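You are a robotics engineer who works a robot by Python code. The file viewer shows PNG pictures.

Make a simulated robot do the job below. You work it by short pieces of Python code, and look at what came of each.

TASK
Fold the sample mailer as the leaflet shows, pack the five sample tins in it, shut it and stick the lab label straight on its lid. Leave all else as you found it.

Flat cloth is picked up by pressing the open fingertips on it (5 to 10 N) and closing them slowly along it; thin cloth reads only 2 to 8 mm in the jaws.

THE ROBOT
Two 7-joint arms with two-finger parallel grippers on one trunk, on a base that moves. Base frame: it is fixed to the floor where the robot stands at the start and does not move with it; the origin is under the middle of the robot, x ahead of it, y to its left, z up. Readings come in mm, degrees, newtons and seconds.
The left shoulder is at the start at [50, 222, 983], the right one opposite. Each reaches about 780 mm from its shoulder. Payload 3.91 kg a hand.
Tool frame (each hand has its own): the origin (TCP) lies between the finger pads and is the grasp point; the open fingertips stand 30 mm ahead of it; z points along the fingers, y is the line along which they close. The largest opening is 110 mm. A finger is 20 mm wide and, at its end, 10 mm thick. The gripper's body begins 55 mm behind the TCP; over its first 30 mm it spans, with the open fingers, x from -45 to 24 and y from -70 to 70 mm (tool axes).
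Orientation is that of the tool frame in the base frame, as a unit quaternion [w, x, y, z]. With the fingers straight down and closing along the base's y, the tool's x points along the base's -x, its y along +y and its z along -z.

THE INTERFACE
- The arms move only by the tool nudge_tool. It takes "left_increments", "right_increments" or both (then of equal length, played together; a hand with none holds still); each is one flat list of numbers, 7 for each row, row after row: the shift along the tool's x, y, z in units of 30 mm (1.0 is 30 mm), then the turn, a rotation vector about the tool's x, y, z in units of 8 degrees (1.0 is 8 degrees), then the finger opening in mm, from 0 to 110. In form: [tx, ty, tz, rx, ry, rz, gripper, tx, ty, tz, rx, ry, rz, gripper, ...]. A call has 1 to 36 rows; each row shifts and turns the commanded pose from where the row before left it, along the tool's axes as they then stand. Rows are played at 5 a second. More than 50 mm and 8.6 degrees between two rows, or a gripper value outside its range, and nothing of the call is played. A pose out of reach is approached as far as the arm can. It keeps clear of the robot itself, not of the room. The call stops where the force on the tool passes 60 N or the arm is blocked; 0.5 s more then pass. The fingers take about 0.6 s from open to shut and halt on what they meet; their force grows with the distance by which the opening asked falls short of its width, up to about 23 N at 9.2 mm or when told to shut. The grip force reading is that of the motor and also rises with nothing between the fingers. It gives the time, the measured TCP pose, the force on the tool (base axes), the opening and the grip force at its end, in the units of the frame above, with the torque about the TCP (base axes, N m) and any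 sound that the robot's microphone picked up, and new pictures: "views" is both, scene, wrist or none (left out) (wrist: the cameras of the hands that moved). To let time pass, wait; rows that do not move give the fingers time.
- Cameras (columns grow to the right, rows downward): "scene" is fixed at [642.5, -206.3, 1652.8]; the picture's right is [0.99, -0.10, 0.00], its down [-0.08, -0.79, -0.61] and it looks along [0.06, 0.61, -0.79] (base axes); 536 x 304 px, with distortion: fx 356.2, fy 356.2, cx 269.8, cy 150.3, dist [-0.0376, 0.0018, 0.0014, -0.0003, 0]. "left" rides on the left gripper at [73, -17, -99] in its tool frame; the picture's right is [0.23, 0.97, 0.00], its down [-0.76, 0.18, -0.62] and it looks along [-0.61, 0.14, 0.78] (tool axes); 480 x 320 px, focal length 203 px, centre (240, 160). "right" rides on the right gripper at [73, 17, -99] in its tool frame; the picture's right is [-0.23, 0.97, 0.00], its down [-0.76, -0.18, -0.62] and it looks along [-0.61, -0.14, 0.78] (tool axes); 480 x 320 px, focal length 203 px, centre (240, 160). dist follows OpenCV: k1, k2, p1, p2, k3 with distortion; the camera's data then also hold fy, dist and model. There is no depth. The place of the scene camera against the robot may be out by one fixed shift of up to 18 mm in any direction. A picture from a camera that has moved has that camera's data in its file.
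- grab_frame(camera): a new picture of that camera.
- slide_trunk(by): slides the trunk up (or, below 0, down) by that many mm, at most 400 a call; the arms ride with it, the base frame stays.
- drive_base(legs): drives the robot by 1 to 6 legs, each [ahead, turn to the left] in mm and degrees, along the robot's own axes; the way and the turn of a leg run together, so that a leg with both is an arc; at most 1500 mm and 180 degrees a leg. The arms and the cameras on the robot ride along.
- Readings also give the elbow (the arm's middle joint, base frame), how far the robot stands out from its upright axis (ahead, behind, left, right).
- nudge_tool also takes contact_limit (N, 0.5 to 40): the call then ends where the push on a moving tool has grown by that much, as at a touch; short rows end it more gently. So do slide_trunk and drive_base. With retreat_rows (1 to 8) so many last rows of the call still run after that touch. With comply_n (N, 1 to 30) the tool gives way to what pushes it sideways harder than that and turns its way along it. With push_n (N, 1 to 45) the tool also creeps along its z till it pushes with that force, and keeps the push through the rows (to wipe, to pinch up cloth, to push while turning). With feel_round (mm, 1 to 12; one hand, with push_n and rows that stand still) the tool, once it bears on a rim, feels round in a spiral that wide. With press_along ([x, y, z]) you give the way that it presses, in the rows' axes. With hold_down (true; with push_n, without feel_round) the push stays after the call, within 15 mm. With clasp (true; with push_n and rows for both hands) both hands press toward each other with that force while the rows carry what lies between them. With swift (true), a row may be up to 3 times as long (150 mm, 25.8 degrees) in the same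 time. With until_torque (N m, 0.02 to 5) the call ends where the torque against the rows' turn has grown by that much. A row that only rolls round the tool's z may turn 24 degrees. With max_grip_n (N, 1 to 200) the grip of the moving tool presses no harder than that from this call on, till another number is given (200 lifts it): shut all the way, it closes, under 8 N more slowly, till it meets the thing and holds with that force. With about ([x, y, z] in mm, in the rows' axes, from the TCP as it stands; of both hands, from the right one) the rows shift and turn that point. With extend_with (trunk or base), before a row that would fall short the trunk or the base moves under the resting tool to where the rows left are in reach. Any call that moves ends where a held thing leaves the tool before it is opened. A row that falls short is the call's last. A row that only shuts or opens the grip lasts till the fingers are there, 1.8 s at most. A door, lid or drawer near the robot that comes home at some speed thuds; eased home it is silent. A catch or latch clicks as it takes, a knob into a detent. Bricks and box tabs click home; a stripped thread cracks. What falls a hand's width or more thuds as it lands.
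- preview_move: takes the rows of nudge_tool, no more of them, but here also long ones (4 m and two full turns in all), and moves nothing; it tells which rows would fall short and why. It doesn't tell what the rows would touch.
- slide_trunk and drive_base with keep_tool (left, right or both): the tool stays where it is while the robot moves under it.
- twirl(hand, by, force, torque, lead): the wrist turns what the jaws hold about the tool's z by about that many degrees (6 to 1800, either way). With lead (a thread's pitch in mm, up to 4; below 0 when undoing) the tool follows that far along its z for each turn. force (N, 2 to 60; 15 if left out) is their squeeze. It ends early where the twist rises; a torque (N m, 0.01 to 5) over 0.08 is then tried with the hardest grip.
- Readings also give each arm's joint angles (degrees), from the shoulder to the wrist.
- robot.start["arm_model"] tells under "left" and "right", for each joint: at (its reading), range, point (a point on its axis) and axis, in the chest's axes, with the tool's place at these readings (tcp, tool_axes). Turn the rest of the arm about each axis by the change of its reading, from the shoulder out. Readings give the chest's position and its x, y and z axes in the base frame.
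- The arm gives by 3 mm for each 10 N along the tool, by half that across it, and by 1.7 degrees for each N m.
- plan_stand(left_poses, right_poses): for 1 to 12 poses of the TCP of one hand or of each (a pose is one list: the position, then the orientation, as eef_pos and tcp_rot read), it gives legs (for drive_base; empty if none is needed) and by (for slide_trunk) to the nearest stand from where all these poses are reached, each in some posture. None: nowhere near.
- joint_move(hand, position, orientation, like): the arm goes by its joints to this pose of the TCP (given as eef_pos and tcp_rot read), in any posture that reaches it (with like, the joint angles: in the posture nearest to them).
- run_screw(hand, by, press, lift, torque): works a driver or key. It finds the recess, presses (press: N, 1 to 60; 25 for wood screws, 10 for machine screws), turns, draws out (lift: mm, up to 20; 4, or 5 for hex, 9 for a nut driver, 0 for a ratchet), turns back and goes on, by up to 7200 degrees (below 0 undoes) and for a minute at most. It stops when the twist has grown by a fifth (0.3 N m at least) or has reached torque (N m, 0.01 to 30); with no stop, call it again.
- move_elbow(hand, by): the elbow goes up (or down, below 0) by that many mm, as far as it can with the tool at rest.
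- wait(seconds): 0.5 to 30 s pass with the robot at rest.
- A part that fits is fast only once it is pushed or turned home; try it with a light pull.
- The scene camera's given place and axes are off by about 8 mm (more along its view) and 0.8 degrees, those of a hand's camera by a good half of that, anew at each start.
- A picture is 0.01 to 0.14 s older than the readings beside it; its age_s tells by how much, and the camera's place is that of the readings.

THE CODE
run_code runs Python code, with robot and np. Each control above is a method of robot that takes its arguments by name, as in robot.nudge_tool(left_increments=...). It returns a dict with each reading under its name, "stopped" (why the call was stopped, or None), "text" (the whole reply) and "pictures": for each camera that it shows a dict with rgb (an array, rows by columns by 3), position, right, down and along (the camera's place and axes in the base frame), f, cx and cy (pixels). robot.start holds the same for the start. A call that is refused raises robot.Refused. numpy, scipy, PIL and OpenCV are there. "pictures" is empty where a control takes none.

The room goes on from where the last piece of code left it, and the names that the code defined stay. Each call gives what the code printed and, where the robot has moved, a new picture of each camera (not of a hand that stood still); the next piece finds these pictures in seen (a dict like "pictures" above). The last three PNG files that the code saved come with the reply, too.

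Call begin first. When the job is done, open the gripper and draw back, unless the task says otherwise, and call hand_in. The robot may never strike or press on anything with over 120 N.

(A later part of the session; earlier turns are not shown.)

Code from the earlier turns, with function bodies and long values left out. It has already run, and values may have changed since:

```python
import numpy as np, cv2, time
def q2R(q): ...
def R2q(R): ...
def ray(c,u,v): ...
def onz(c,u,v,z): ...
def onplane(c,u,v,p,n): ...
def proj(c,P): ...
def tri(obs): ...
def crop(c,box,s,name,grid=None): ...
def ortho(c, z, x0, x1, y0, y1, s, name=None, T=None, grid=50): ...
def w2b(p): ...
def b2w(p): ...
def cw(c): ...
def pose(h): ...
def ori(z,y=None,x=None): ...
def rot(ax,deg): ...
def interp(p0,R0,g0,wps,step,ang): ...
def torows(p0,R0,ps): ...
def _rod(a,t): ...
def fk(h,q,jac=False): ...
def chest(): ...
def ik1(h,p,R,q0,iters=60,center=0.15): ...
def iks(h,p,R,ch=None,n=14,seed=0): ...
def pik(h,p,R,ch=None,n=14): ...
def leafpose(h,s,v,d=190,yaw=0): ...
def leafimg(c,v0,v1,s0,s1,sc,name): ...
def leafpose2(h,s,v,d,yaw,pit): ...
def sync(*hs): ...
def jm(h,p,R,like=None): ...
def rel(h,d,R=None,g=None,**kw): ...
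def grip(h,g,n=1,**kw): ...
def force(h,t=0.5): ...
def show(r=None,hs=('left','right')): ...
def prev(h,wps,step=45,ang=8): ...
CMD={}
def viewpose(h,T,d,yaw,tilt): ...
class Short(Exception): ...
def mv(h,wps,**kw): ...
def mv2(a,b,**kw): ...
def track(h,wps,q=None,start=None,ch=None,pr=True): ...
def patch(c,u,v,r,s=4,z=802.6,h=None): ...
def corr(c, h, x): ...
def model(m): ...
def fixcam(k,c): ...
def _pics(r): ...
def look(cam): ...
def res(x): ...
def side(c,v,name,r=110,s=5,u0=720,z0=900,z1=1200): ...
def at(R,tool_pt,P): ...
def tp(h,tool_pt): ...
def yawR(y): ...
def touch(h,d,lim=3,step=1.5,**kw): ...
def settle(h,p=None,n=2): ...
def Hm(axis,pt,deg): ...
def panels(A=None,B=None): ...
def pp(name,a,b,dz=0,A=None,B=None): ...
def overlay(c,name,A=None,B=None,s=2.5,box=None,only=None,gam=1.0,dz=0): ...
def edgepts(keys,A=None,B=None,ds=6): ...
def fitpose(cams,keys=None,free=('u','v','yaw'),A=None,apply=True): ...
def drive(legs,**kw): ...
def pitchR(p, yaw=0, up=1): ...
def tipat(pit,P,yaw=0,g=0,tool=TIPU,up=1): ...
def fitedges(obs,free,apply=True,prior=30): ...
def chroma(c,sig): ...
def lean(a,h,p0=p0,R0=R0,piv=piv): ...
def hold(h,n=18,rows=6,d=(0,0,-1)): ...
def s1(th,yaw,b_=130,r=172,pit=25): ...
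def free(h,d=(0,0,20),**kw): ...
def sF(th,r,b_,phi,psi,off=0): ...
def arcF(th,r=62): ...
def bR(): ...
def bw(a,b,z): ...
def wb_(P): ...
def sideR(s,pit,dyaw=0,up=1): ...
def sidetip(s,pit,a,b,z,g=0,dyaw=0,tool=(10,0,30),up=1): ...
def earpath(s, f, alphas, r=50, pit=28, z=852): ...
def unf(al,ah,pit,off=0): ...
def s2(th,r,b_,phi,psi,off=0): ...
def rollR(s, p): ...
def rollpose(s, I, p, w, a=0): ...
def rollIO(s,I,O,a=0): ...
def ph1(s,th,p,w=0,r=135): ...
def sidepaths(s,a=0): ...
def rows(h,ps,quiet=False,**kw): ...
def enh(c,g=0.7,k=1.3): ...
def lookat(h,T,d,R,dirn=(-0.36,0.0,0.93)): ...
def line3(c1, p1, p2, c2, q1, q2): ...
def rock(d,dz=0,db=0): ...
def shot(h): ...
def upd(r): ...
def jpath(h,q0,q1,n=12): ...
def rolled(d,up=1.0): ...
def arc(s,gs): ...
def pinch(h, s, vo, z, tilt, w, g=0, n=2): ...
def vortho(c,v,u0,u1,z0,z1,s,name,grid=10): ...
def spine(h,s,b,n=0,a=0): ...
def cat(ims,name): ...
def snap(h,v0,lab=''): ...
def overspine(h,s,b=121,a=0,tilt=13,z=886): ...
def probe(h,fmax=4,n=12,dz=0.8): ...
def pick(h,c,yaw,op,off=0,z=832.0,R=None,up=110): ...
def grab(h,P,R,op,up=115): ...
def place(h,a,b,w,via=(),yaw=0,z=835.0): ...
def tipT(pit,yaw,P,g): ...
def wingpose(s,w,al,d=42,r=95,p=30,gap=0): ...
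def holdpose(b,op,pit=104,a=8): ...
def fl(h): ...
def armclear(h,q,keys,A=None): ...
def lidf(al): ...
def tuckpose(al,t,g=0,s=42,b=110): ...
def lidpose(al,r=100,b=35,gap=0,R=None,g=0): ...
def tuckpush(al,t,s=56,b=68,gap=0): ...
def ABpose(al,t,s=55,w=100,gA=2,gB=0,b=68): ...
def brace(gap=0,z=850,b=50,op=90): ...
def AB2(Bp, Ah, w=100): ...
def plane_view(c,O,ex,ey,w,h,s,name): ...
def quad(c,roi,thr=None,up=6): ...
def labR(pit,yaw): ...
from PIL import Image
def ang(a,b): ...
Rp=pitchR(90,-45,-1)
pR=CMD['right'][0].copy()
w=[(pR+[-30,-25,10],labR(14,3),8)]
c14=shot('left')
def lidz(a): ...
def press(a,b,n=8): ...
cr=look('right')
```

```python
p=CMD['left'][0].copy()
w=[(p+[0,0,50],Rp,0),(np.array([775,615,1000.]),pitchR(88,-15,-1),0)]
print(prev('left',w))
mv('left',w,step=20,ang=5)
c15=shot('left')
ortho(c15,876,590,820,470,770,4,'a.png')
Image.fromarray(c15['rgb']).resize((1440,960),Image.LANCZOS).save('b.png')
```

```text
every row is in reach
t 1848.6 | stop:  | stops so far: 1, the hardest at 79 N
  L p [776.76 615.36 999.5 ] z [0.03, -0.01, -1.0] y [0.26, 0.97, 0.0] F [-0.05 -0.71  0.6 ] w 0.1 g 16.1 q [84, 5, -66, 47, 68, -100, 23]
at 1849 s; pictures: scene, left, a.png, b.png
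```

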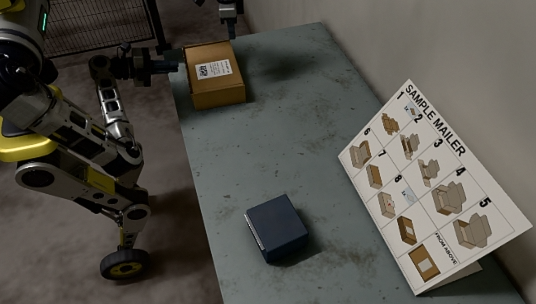

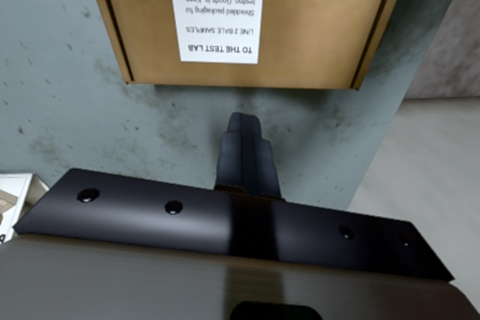

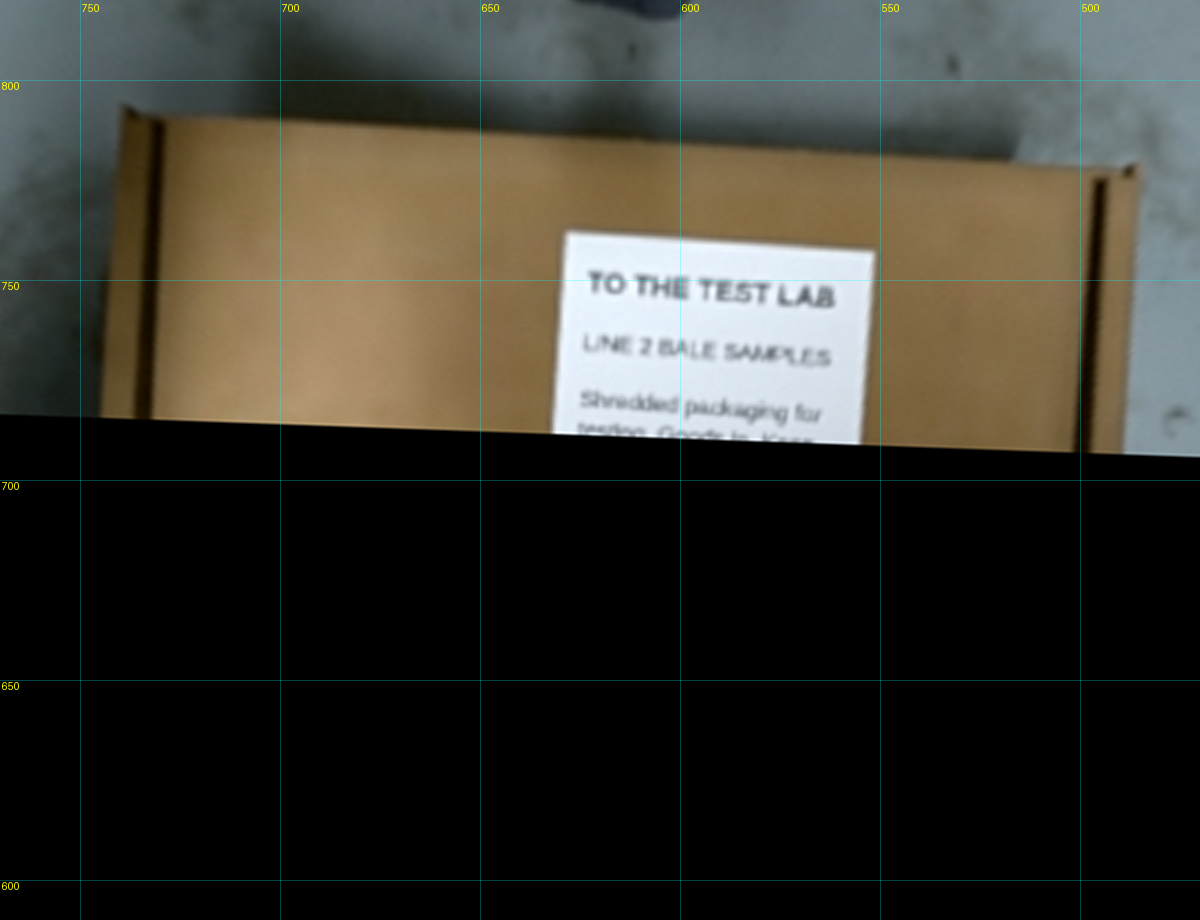

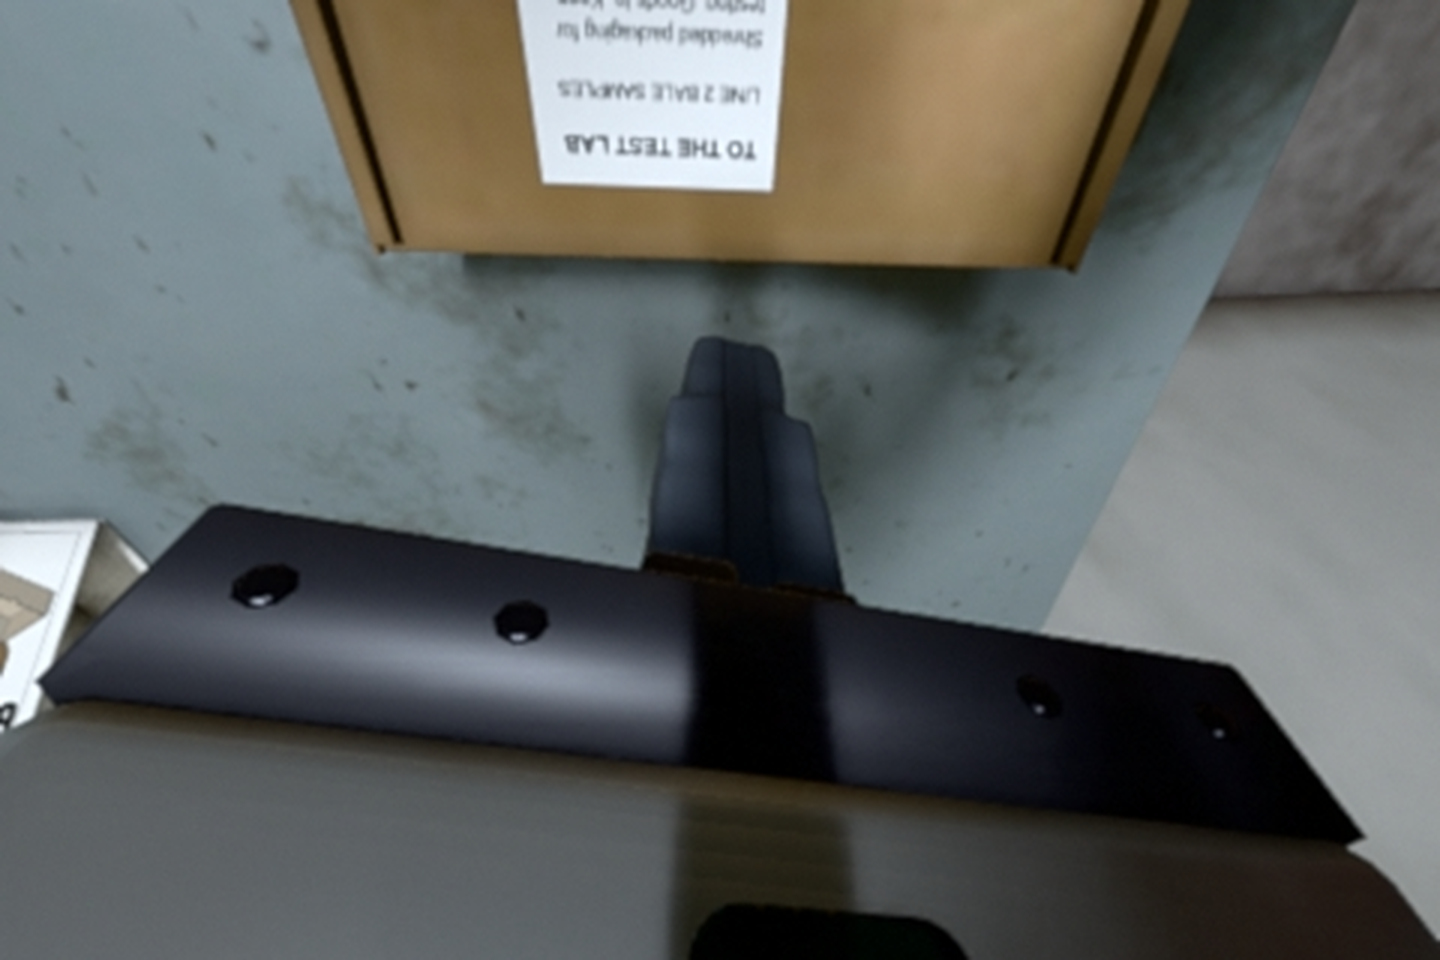

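```python
w=[(np.array([675,615,1010.]),pitchR(86,-15,-1),110)]
print(prev('left',w))
mv('left',w,step=20,ang=5)
c16=shot('left')
ortho(c16,876,590,820,470,770,4,'a.png')
Image.fromarray(c16['rgb']).resize((1440,960),Image.LANCZOS).save('b.png')
```

```text
every row is in reach
t 1850.7 | stop:  | stops so far: 1, the hardest at 79 N
  L p [ 676.12  615.88 1007.1 ] z [0.06, -0.01, -1.0] y [0.26, 0.97, 0.01] F [ 0.3  -0.48 -0.1 ] w 110.1 g 0.0 q [82, 21, -72, 87, 78, -102, 48]
at 1851 s; pictures: scene, left, a.png, b.png
```

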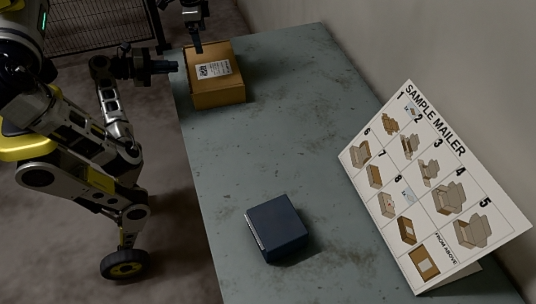

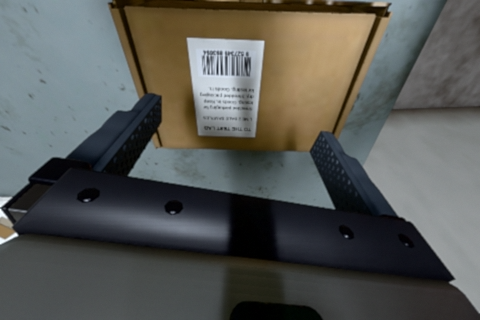

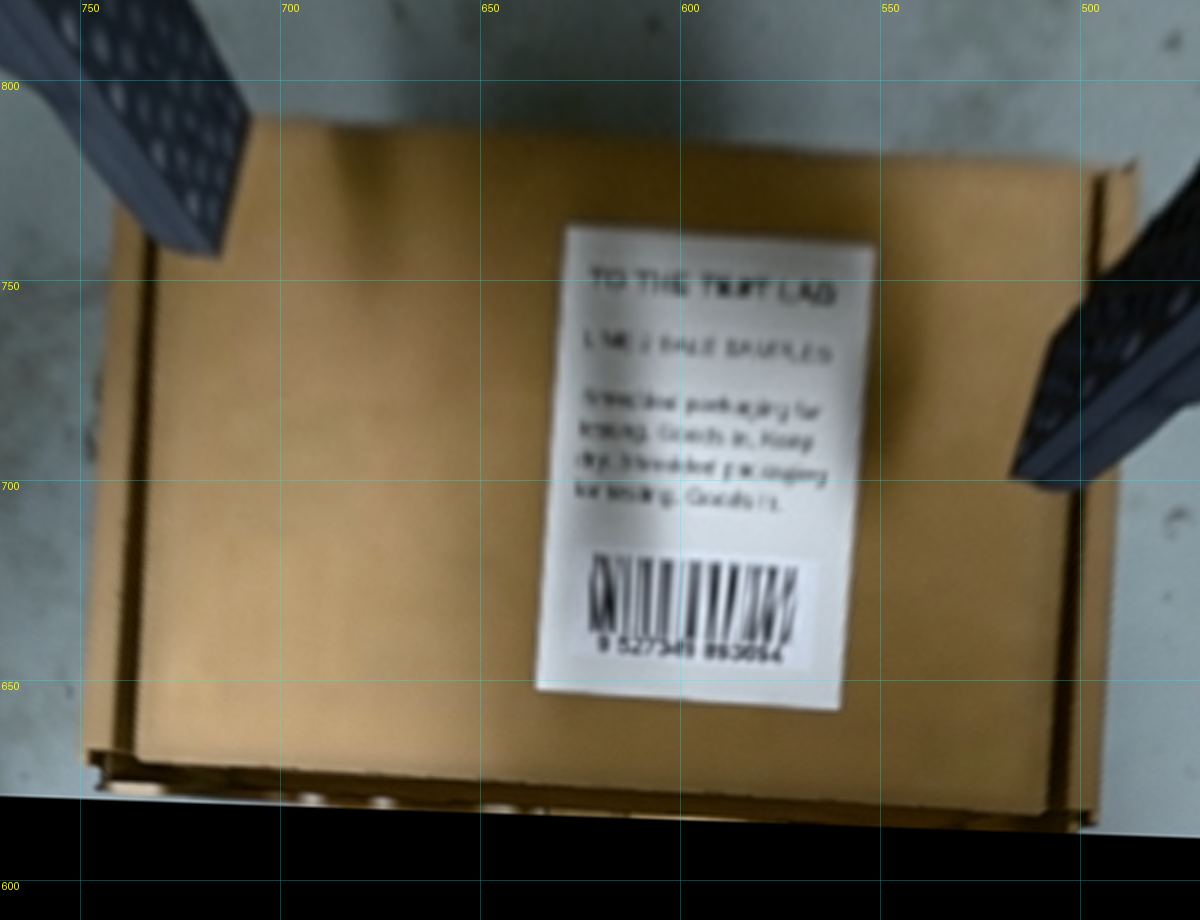

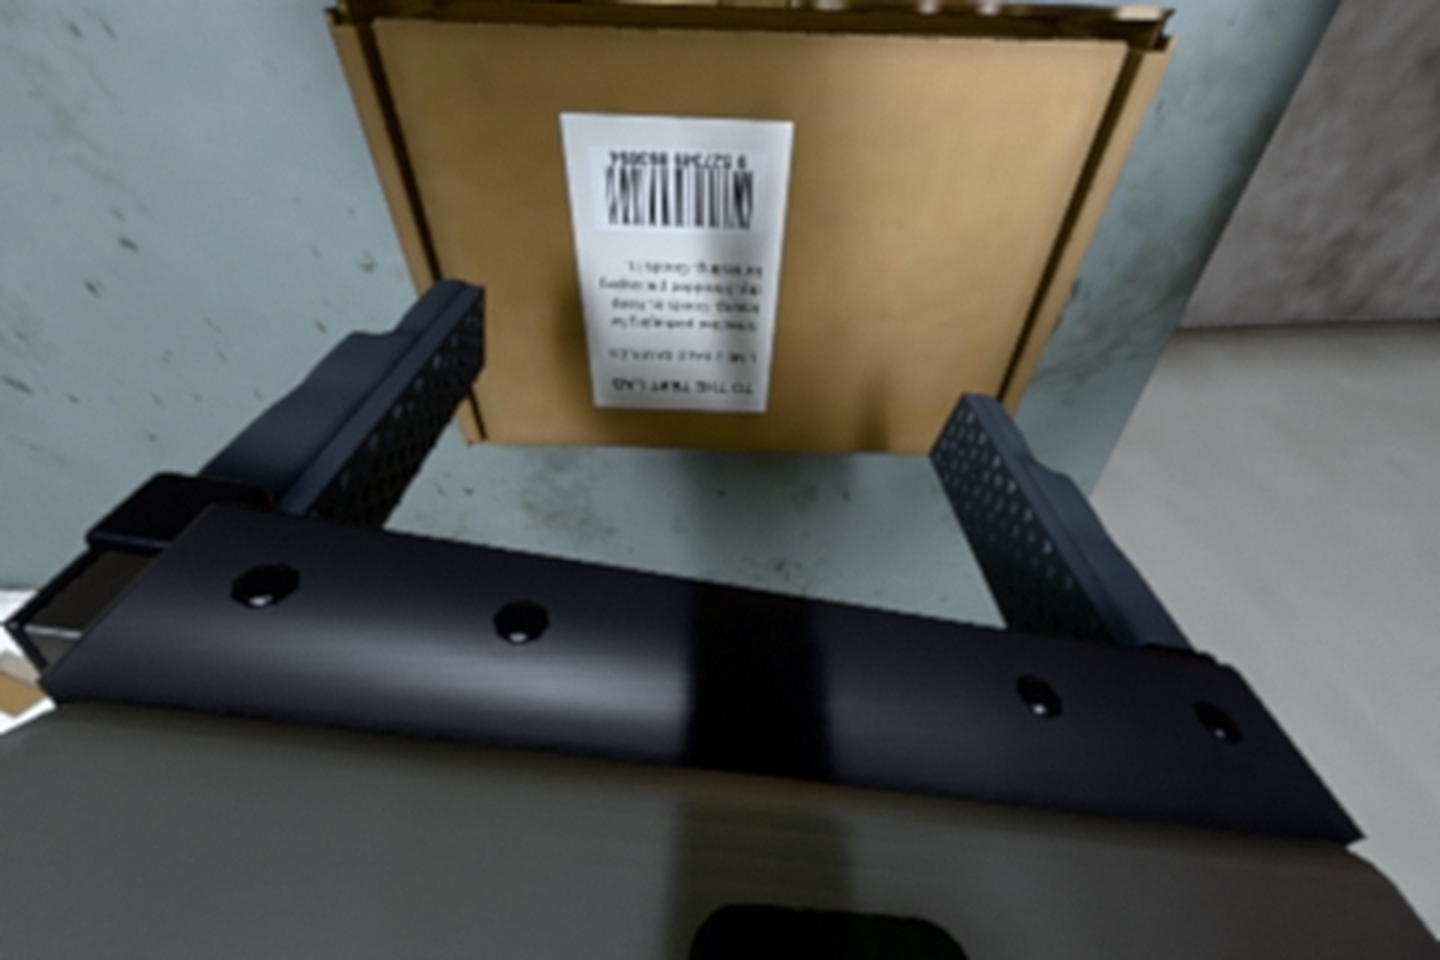

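```python
cr0=look('right')
P=bw(0,-22.3,lidz(0)+30)
mv('left',[(np.array([690,605,970.]),pitchR(90,-35,-1),0),(P+[0,0,15],Rp,0),(P+[0,0,3],Rp,0)],step=12,ang=5)
hold('left',n=4,rows=8)
pa=pose('left')[0].copy(); print(pa,force('left'))
Rm=pose('left')[1]
d=Rm.T@(bw(0,1,0)-bw(0,0,0))
rows=[]
for i in range(6): rows+=list(d*1.0/30)+[0,0,0,0]
rows+=[0,0,0,0,0,0,0]*3
r=robot.nudge_tool(left_increments=[float(x) for x in rows],push_n=4); upd(r)
print(r['text'][:900])
print(pose('left')[0]-pa,force('left'))
cr1=look('right')
cat([crop(cr0,(150,10,270,200),5,'a.png'),crop(cr1,(150,10,270,200),5,'a.png')],'a.png')
```

```text
t 1853.6 | stop:  | stops so far: 1, the hardest at 79 N
  L p [702.09 596.14 907.  ] z [-0.01, 0.01, -1.0] y [0.71, 0.71, -0.0] F [-1.41  1.03  0.7 ] w 0.1 g 18.0 q [75, 13, -78, 71, 73, -93, 10]
t 1855.4 | stop:  | stops so far: 1, the hardest at 79 N
  L p [702.26 596.   906.8 ] z [-0.0, 0.01, -1.0] y [0.71, 0.71, 0.0] F [-0.21  0.46  3.8 ] w 0.1 g 18.2 q [75, 13, -78, 71, 73, -93, 10]
[702.26 596.   906.8 ] [-0.27  0.16  3.7 ]
t: 1857.9
left_eef_pos: [556.7, 736.8, 905.9]
left_tcp_rot: [0.0, 0.282, 0.959, 0.0]
left_ft_force: [1.9, -2.6, 4.9]
left_mean force: [0.79, -2.46, 3.78]
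left_wrist_torque: [-0.12, -0.12, -0.04]
left_width: 0.1
left_grip_force: 18.2
left_joint angles: [74.4, 14.1, -78.0, 71.7, 73.1, -92.7, 10.2]
left_elbow: [334.6, 920.2, 1087.8]
right_eef_pos: [424.7, 682.7, 935.9]
right_tcp_rot: [0.375, 0.479, 0.624, 0.49]
right_ft_force: [0.8, 0.4, -0.8]
right_mean force: [-0.27, -0.02, -0.27]
right_wrist_torque: [0.01, 0.01, 0.0]
right_width: 8.1
right_grip_force: 0.1
right_joint angles: [30.3, 11.1, -84.7, 119.0, 135.4, 96.8, -16.9]
right_elbow: [319.5, 364.4, 908.4]
left joints allow a turn about the tool's z of: [180.0, -180.0]
trunk travel left (down, up): [-404.0, 78.0]
robot x, y, heading: [69.0, 575.8, 12.7]
stands out: [569.0, 293.0, 344.0, 320.0]
chest position: [68.8, 575.0, 1163.5]
chest a
[-0.33  4.07 -0.9 ] [ 0.91 -3.78  4.5 ]
at 1858 s; pictures: scene, left, a.png
```

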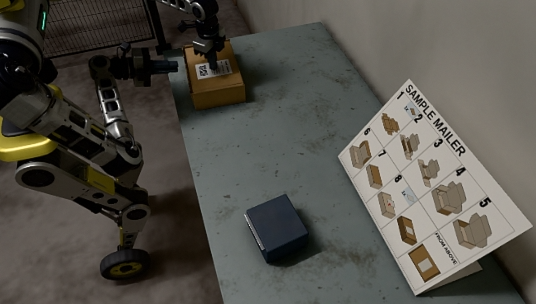

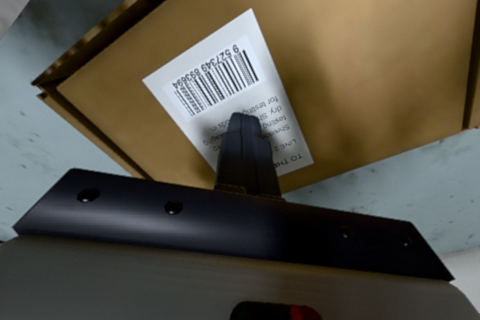

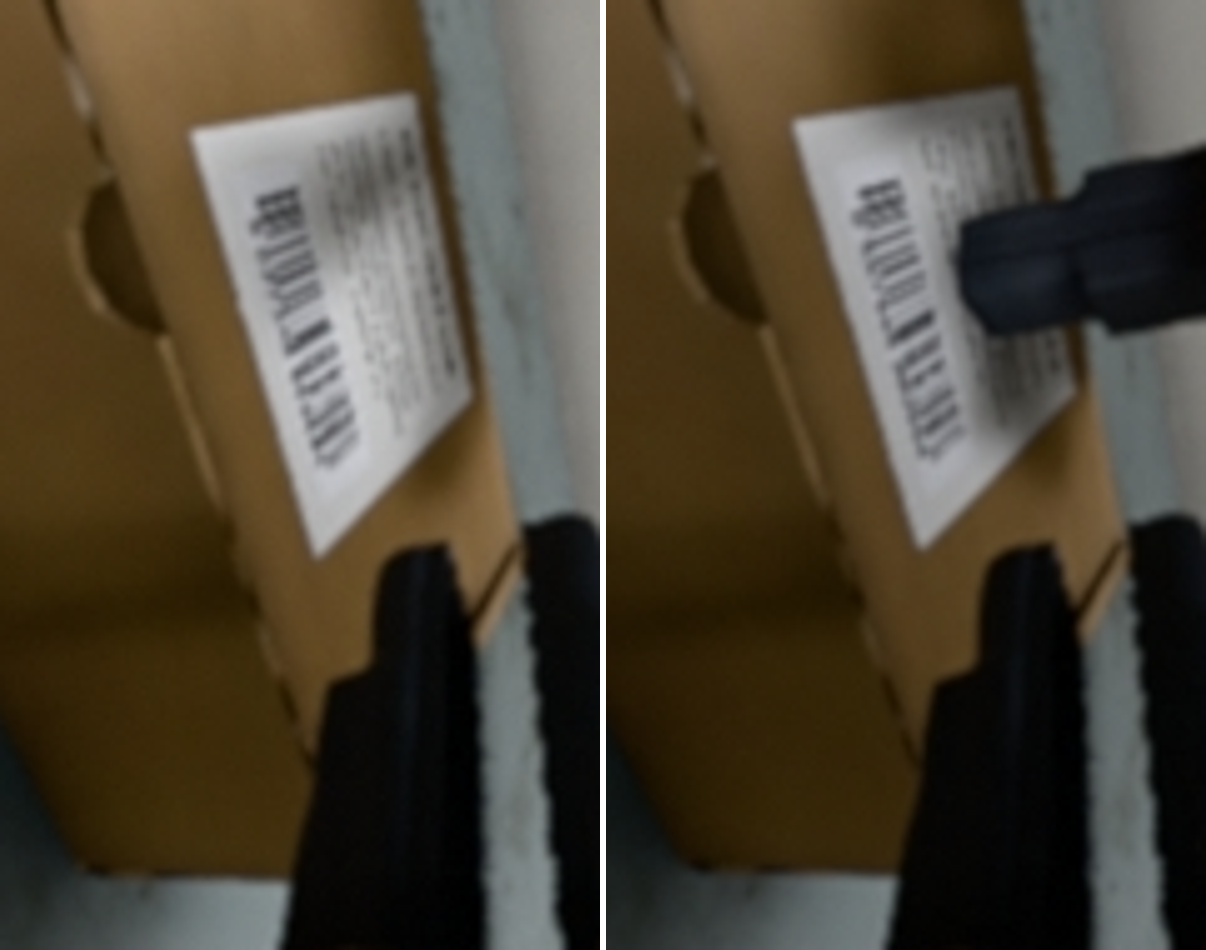

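```python
free('left',(0,0,25))
w=[(np.array([690,605,975.]),pitchR(90,-35,-1),0),(np.array([660,615,1015.]),pitchR(87,-15,-1),110)]
print(prev('left',w))
mv('left',w,step=20,ang=5)
c17=shot('left')
ortho(c17,876,590,820,470,770,4,'a.png')
pR=CMD['right'][0].copy()
w=[(pR+[-25,-90,40],labR(18,15),8),(pR+[-45,-200,70],labR(22,15),100)]
print(prev('right',w))
```

```text
every row is in reach
t 1861.1 | stop:  | stops so far: 1, the hardest at 79 N
  L p [ 659.33  614.45 1019.6 ] z [0.05, -0.02, -1.0] y [0.26, 0.97, -0.0] F [ 0.04  0.2  -0.1 ] w 109.7 g 0.0 q [83, 22, -72, 91, 81, -103, 51]
right hand would fall short: row 3, 4, 5, 6 (row 3: joint 4 at its end (1 is at the shoulder); short by 8.0 mm and 1.0 degrees; the last pose is in reach with the trunk moved by -300.0 mm; with extend_with the robot looks for a place from which the rows are in reach)
at 1862 s; pictures: scene, left, a.png
```

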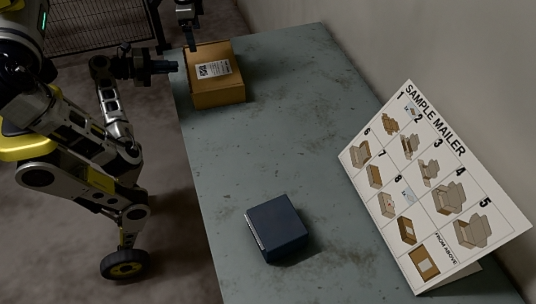

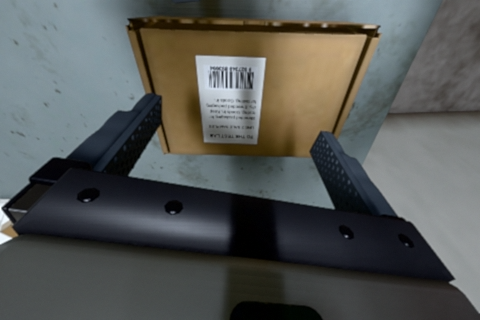

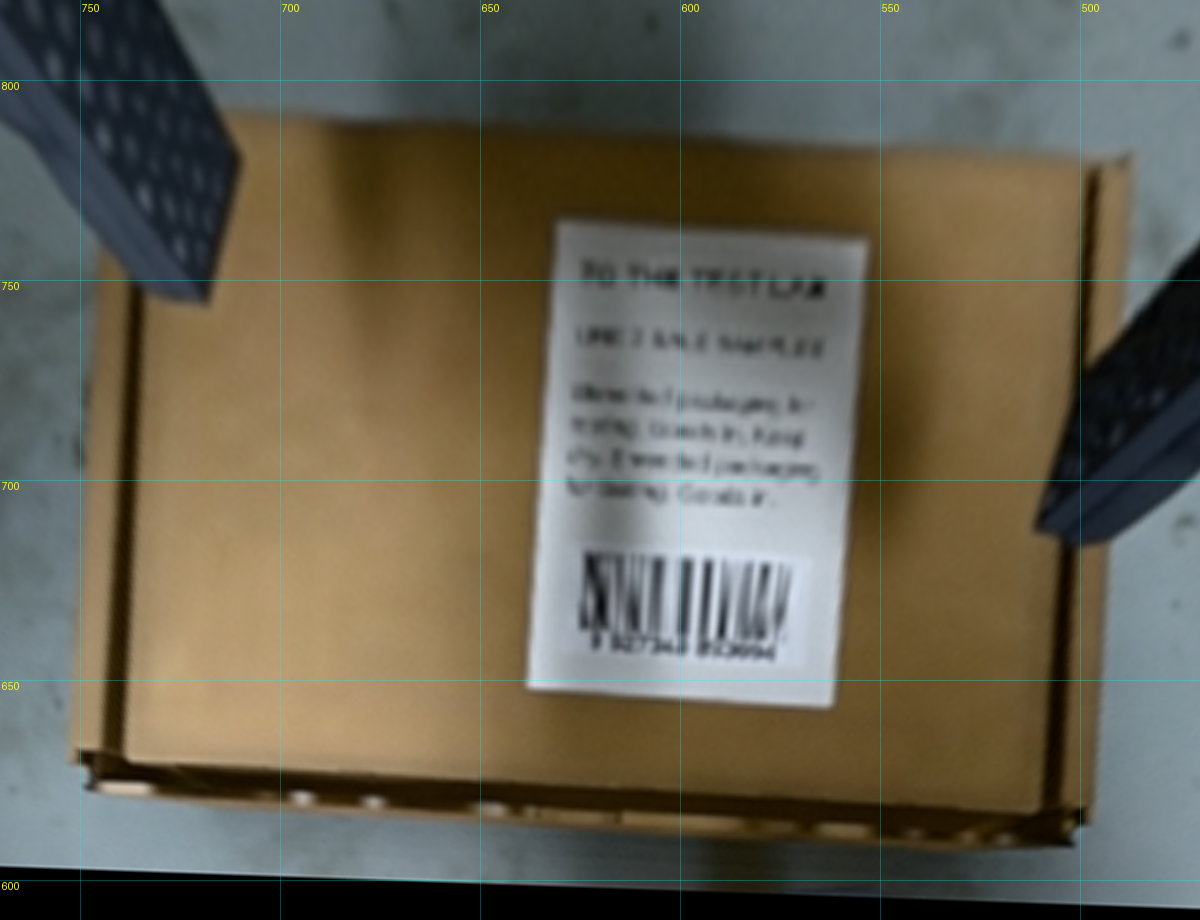

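```python
opts=[[(pR+[0,-20,50],labR(22,3),8),(np.array([600,400,1020.]),labR(35,3),8),(np.array([600,330,1030.]),labR(40,0),90)],
      [(pR+[5,0,60],labR(25,3),8),(np.array([620,420,1030.]),labR(35,0),8),(np.array([620,330,1030.]),labR(40,0),90)]]
for w in opts:
    print(track('right',w)); print(prev('right',w))
wl=[(np.array([620,780,1060.]),pitchR(75,-15,-1),110)]
print(track('left',wl)); print(prev('left',wl))
```

```text
right track: max err 22.1 worst (1, [9, 1, -29, 143, 162, 98, -74]) end [18, -22, 7, 143, 163, 109, -114]
(array([  17.91,  -22.  ,    7.4 ,  143.  ,  163.  ,  108.56, -113.92]), np.float64(22.111755363667434), 1)
right hand would fall short: row 6, 7, 8 (row 6: joint 4 at its end (1 is at the shoulder); short by 39.0 mm and 3.0 degrees; the last pose is in reach with the trunk moved by 50.0 mm; with extend_with the robot looks for a place from which the rows are in reach)
right track: max err 11.6 worst (1, [16, -18, -2, 141, 163, 104, -103]) end [20, -22, 8, 141, 163, 107, -114]
(array([  20.31,  -22.  ,    8.41,  141.11,  163.  ,  106.52, -113.59]), np.float64(11.589904427563507), 1)
right hand would fall short: row 7, 8 (row 7: the arm would meet the robot's body; short by 25.0 mm and 1.0 degrees; another posture of the arm reaches the last pose; with extend_with the robot looks for a place from which the rows are in reach)
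left track: max err 0.0 worst (16, [87, 30, -76, 98, 84, -99, 51]) end [97, 60, -82, 116, 89, -90, 41]
(array([ 96.83,  60.28, -82.02, 116.4 ,  89.36, -89.63,  41.1 ]), np.float64(3.8818328967744537e-13), 16)
every row is in reach
at 1862 s; pictures: scene
```

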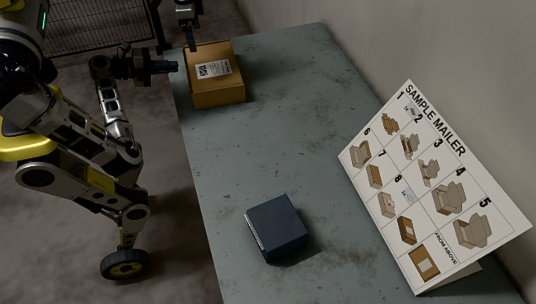

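```python
mv('left',wl,step=25,ang=5)
opts=[[(pR+[10,-10,50],labR(22,10),8),(np.array([660,450,1010.]),labR(30,15),8),(np.array([700,340,1020.]),labR(35,15),90)],
      [(pR+[10,-10,50],labR(25,20),8),(np.array([660,450,1010.]),labR(40,30),8),(np.array([700,340,1020.]),labR(45,30),90)]]
for w in opts:
    print(track('right',w)); print(prev('right',w))
```

```text
t 1863.6 | stop:  | stops so far: 1, the hardest at 79 N
  L p [ 618.3   779.92 1063.1 ] z [0.25, -0.07, -0.97] y [0.26, 0.96, 0.0] F [-0.09  0.53  0.8 ] w 109.7 g 0.1 q [85, 58, -67, 117, 85, -96, 41]
right track: max err 144.3 worst (1, [17, 11, -44, 134, 163, 85, -57]) end [32, -22, 26, 126, 163, 99, -135]
(array([  32.24,  -22.  ,   26.22,  126.18,  163.  ,   98.87, -134.58]), np.float64(144.29098927230052), 1)
right hand would fall short: row 5, 6, 7, 8, 9 (row 5: the arm would meet the robot's body; short by 21.0 mm and 1.0 degrees; another posture of the arm reaches the last pose; with extend_with the robot looks for a place from which the rows are in reach)
right track: max err 157.0 worst (1, [27, 15, -65, 134, 163, 88, -42]) end [46, -22, 37, 117, 163, 114, -151]
(array([  45.61,  -22.  ,   36.52,  117.08,  163.  ,  114.  , -151.18]), np.float64(156.9565872291825), 1)
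right hand would fall short: row 4, 5, 6, 7, 8, 9, 10 (row 4: the arm would meet the robot's body; short by 12.0 mm and 2.0 degrees; another posture of the arm reaches the last pose; with extend_with the robot looks for a place from which the rows are in reach)
at 1864 s; pictures: scene, left
```

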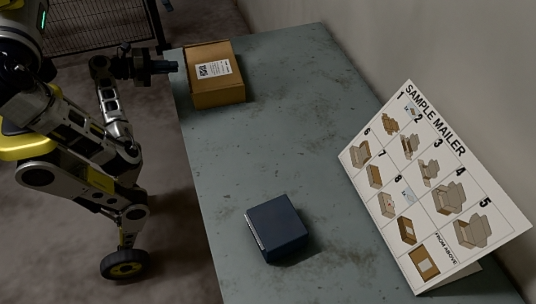

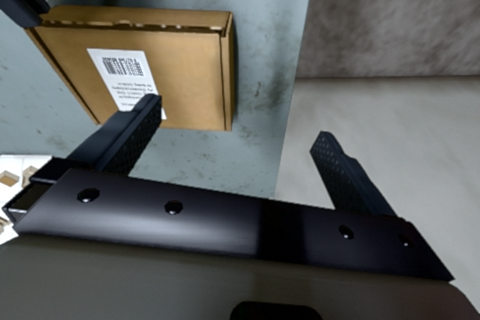

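```python
opts=[[(pR+[0,0,60],labR(11,0),8),(np.array([600,500,1040.]),labR(5,0),8),(np.array([680,380,1060.]),labR(5,0),90)],
      [(pR+[0,0,60],labR(11,0),8),(np.array([570,570,1080.]),labR(5,0),90)],
      [(pR+[0,0,60],labR(11,0),8),(np.array([620,480,1030.]),labR(11,-10),8),(np.array([680,360,1040.]),labR(11,-15),90)]]
for w in opts:
    track('right',w); print(prev('right',w))
```

```text
right track: max err 0.0 worst (4, [21, 34, -35, 133, 160, 67, -38]) end [21, 34, -35, 133, 160, 67, -38]
every row is in reach
right track: max err 0.0 worst (15, [22, -4, -66, 129, 124, 92, -48]) end [22, -4, -66, 129, 124, 92, -48]
every row is in reach
right track: max err 0.0 worst (13, [17, 13, -41, 131, 140, 84, -45]) end [16, 17, -29, 130, 148, 78, -48]
every row is in reach
at 1864 s; pictures: scene
```

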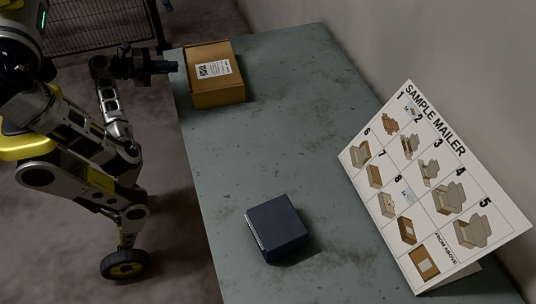

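```python
mv('right',opts[1],step=20,ang=4,contact_limit=10)
cA=look('left')
upd(robot.wait(seconds=15))
cB=look('left'); cs=look('scene')
print(pose('left')[0],pose('right')[0],force('left'),force('right'))
cat([crop(cA,(10,0,260,150),3,'a.png'),crop(cB,(10,0,260,150),3,'a.png')],'a.png')
Image.fromarray(cs['rgb']).resize((1608,912),Image.LANCZOS).save('b.png')
s0=robot.start['pictures']['scene']['rgb']
Image.fromarray(s0).resize((1608,912),Image.LANCZOS).save('c.png')
```

```text
t 1870.4 | stop:  | stops so far: 1, the hardest at 79 N
  R p [ 569.18  570.48 1079.6 ] z [1.0, -0.01, -0.09] y [0.09, -0.0, 1.0] F [ 0.35 -0.28  0.6 ] w 90.2 g 0.0 q [29, -2, -70, 129, 128, 98, -44]
[ 618.15  780.16 1063.1 ] [ 569.28  570.46 1079.5 ] [-0.15  0.24  0.7 ] [-0.78  0.17  0.4 ]
at 1886 s; pictures: scene, right, a.png, b.png, c.png
```

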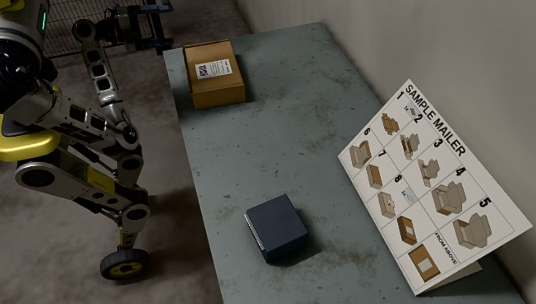

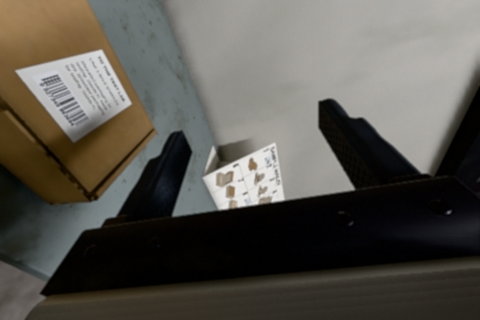

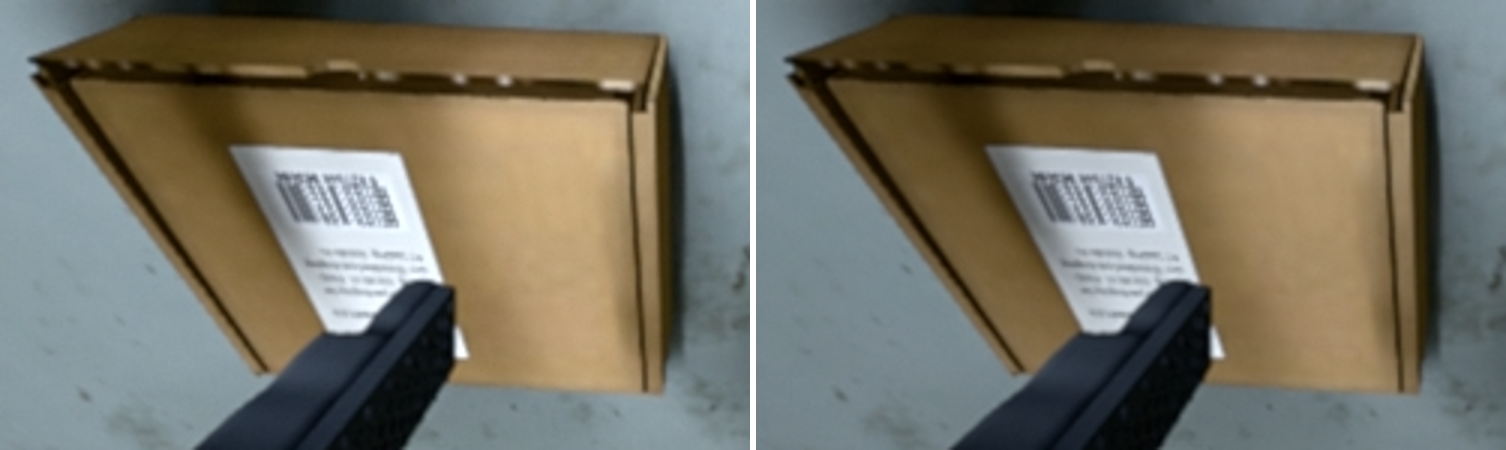

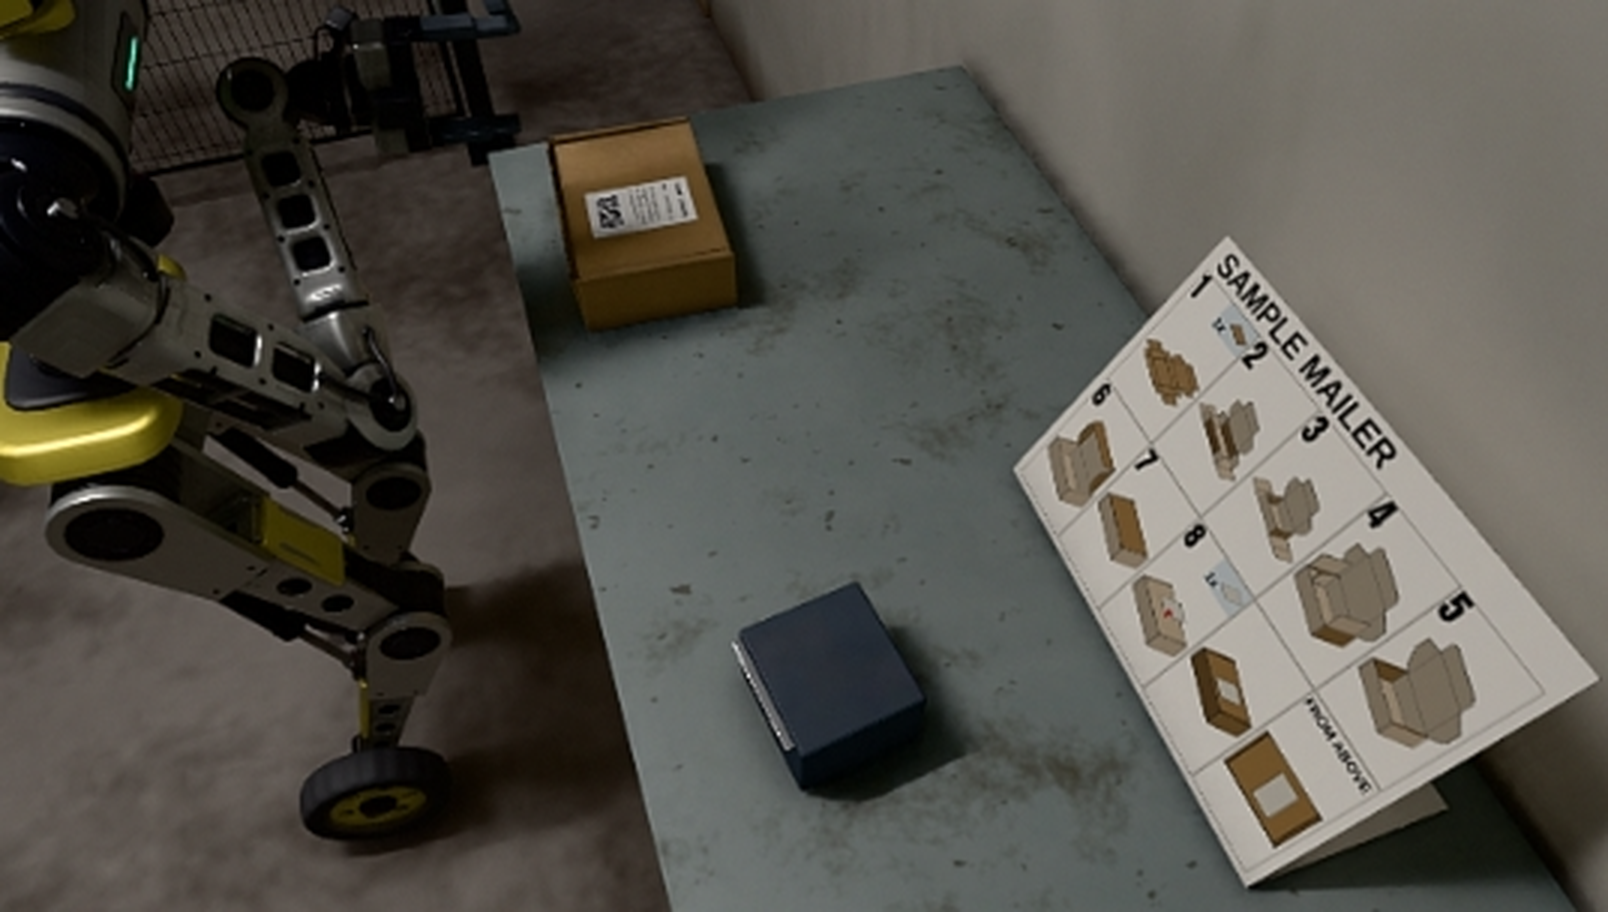

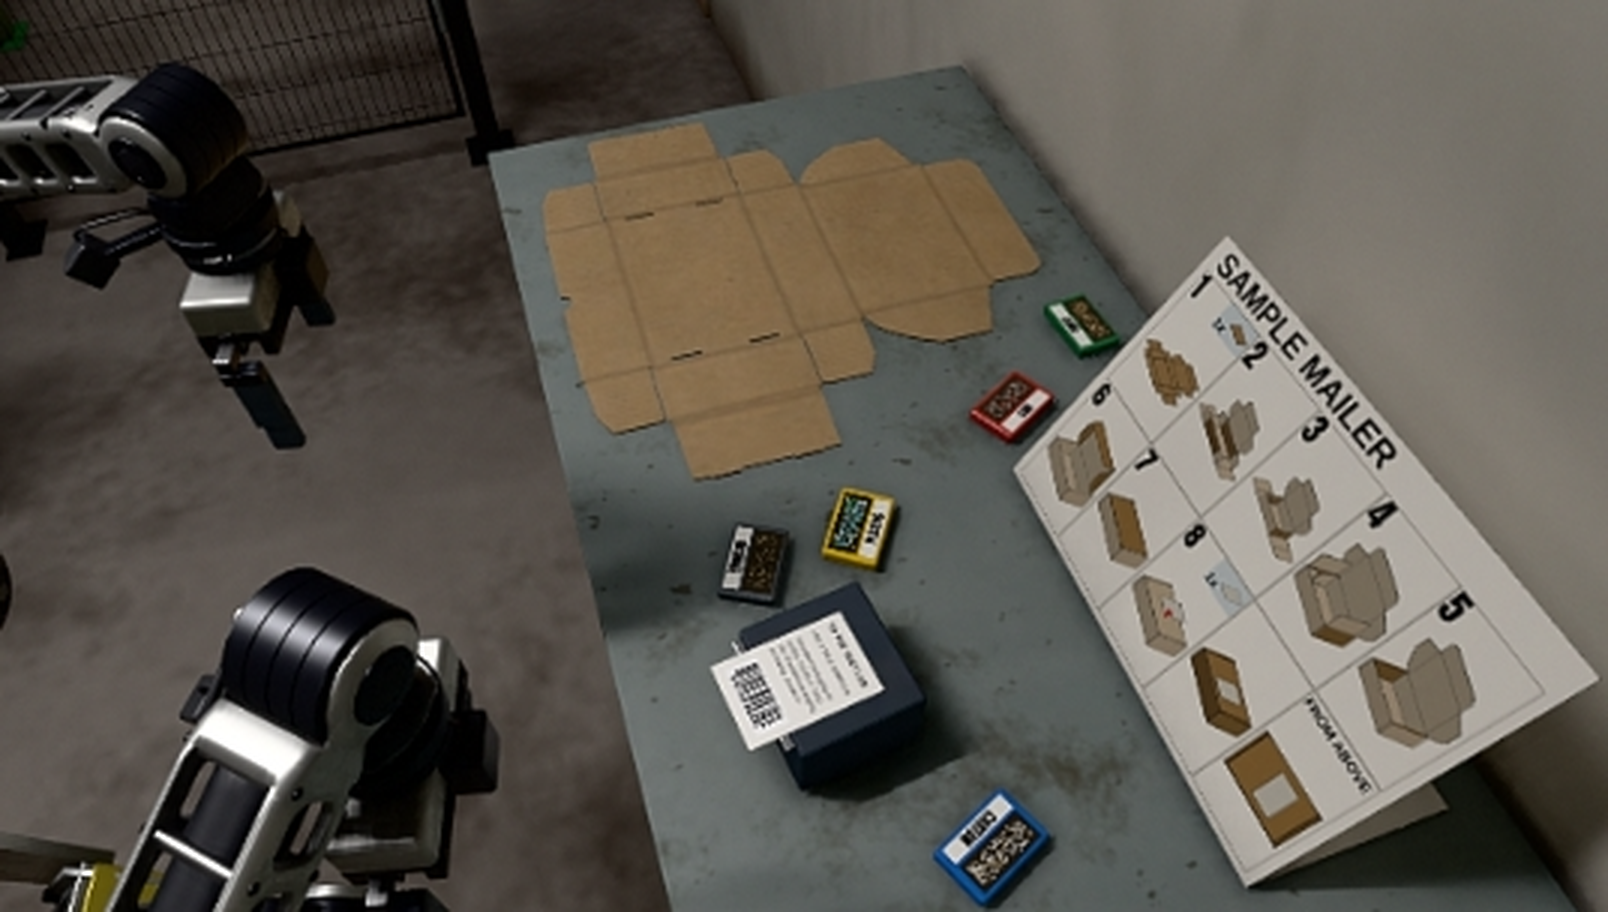

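Request:
hand_in()

```text
Handed in.
```

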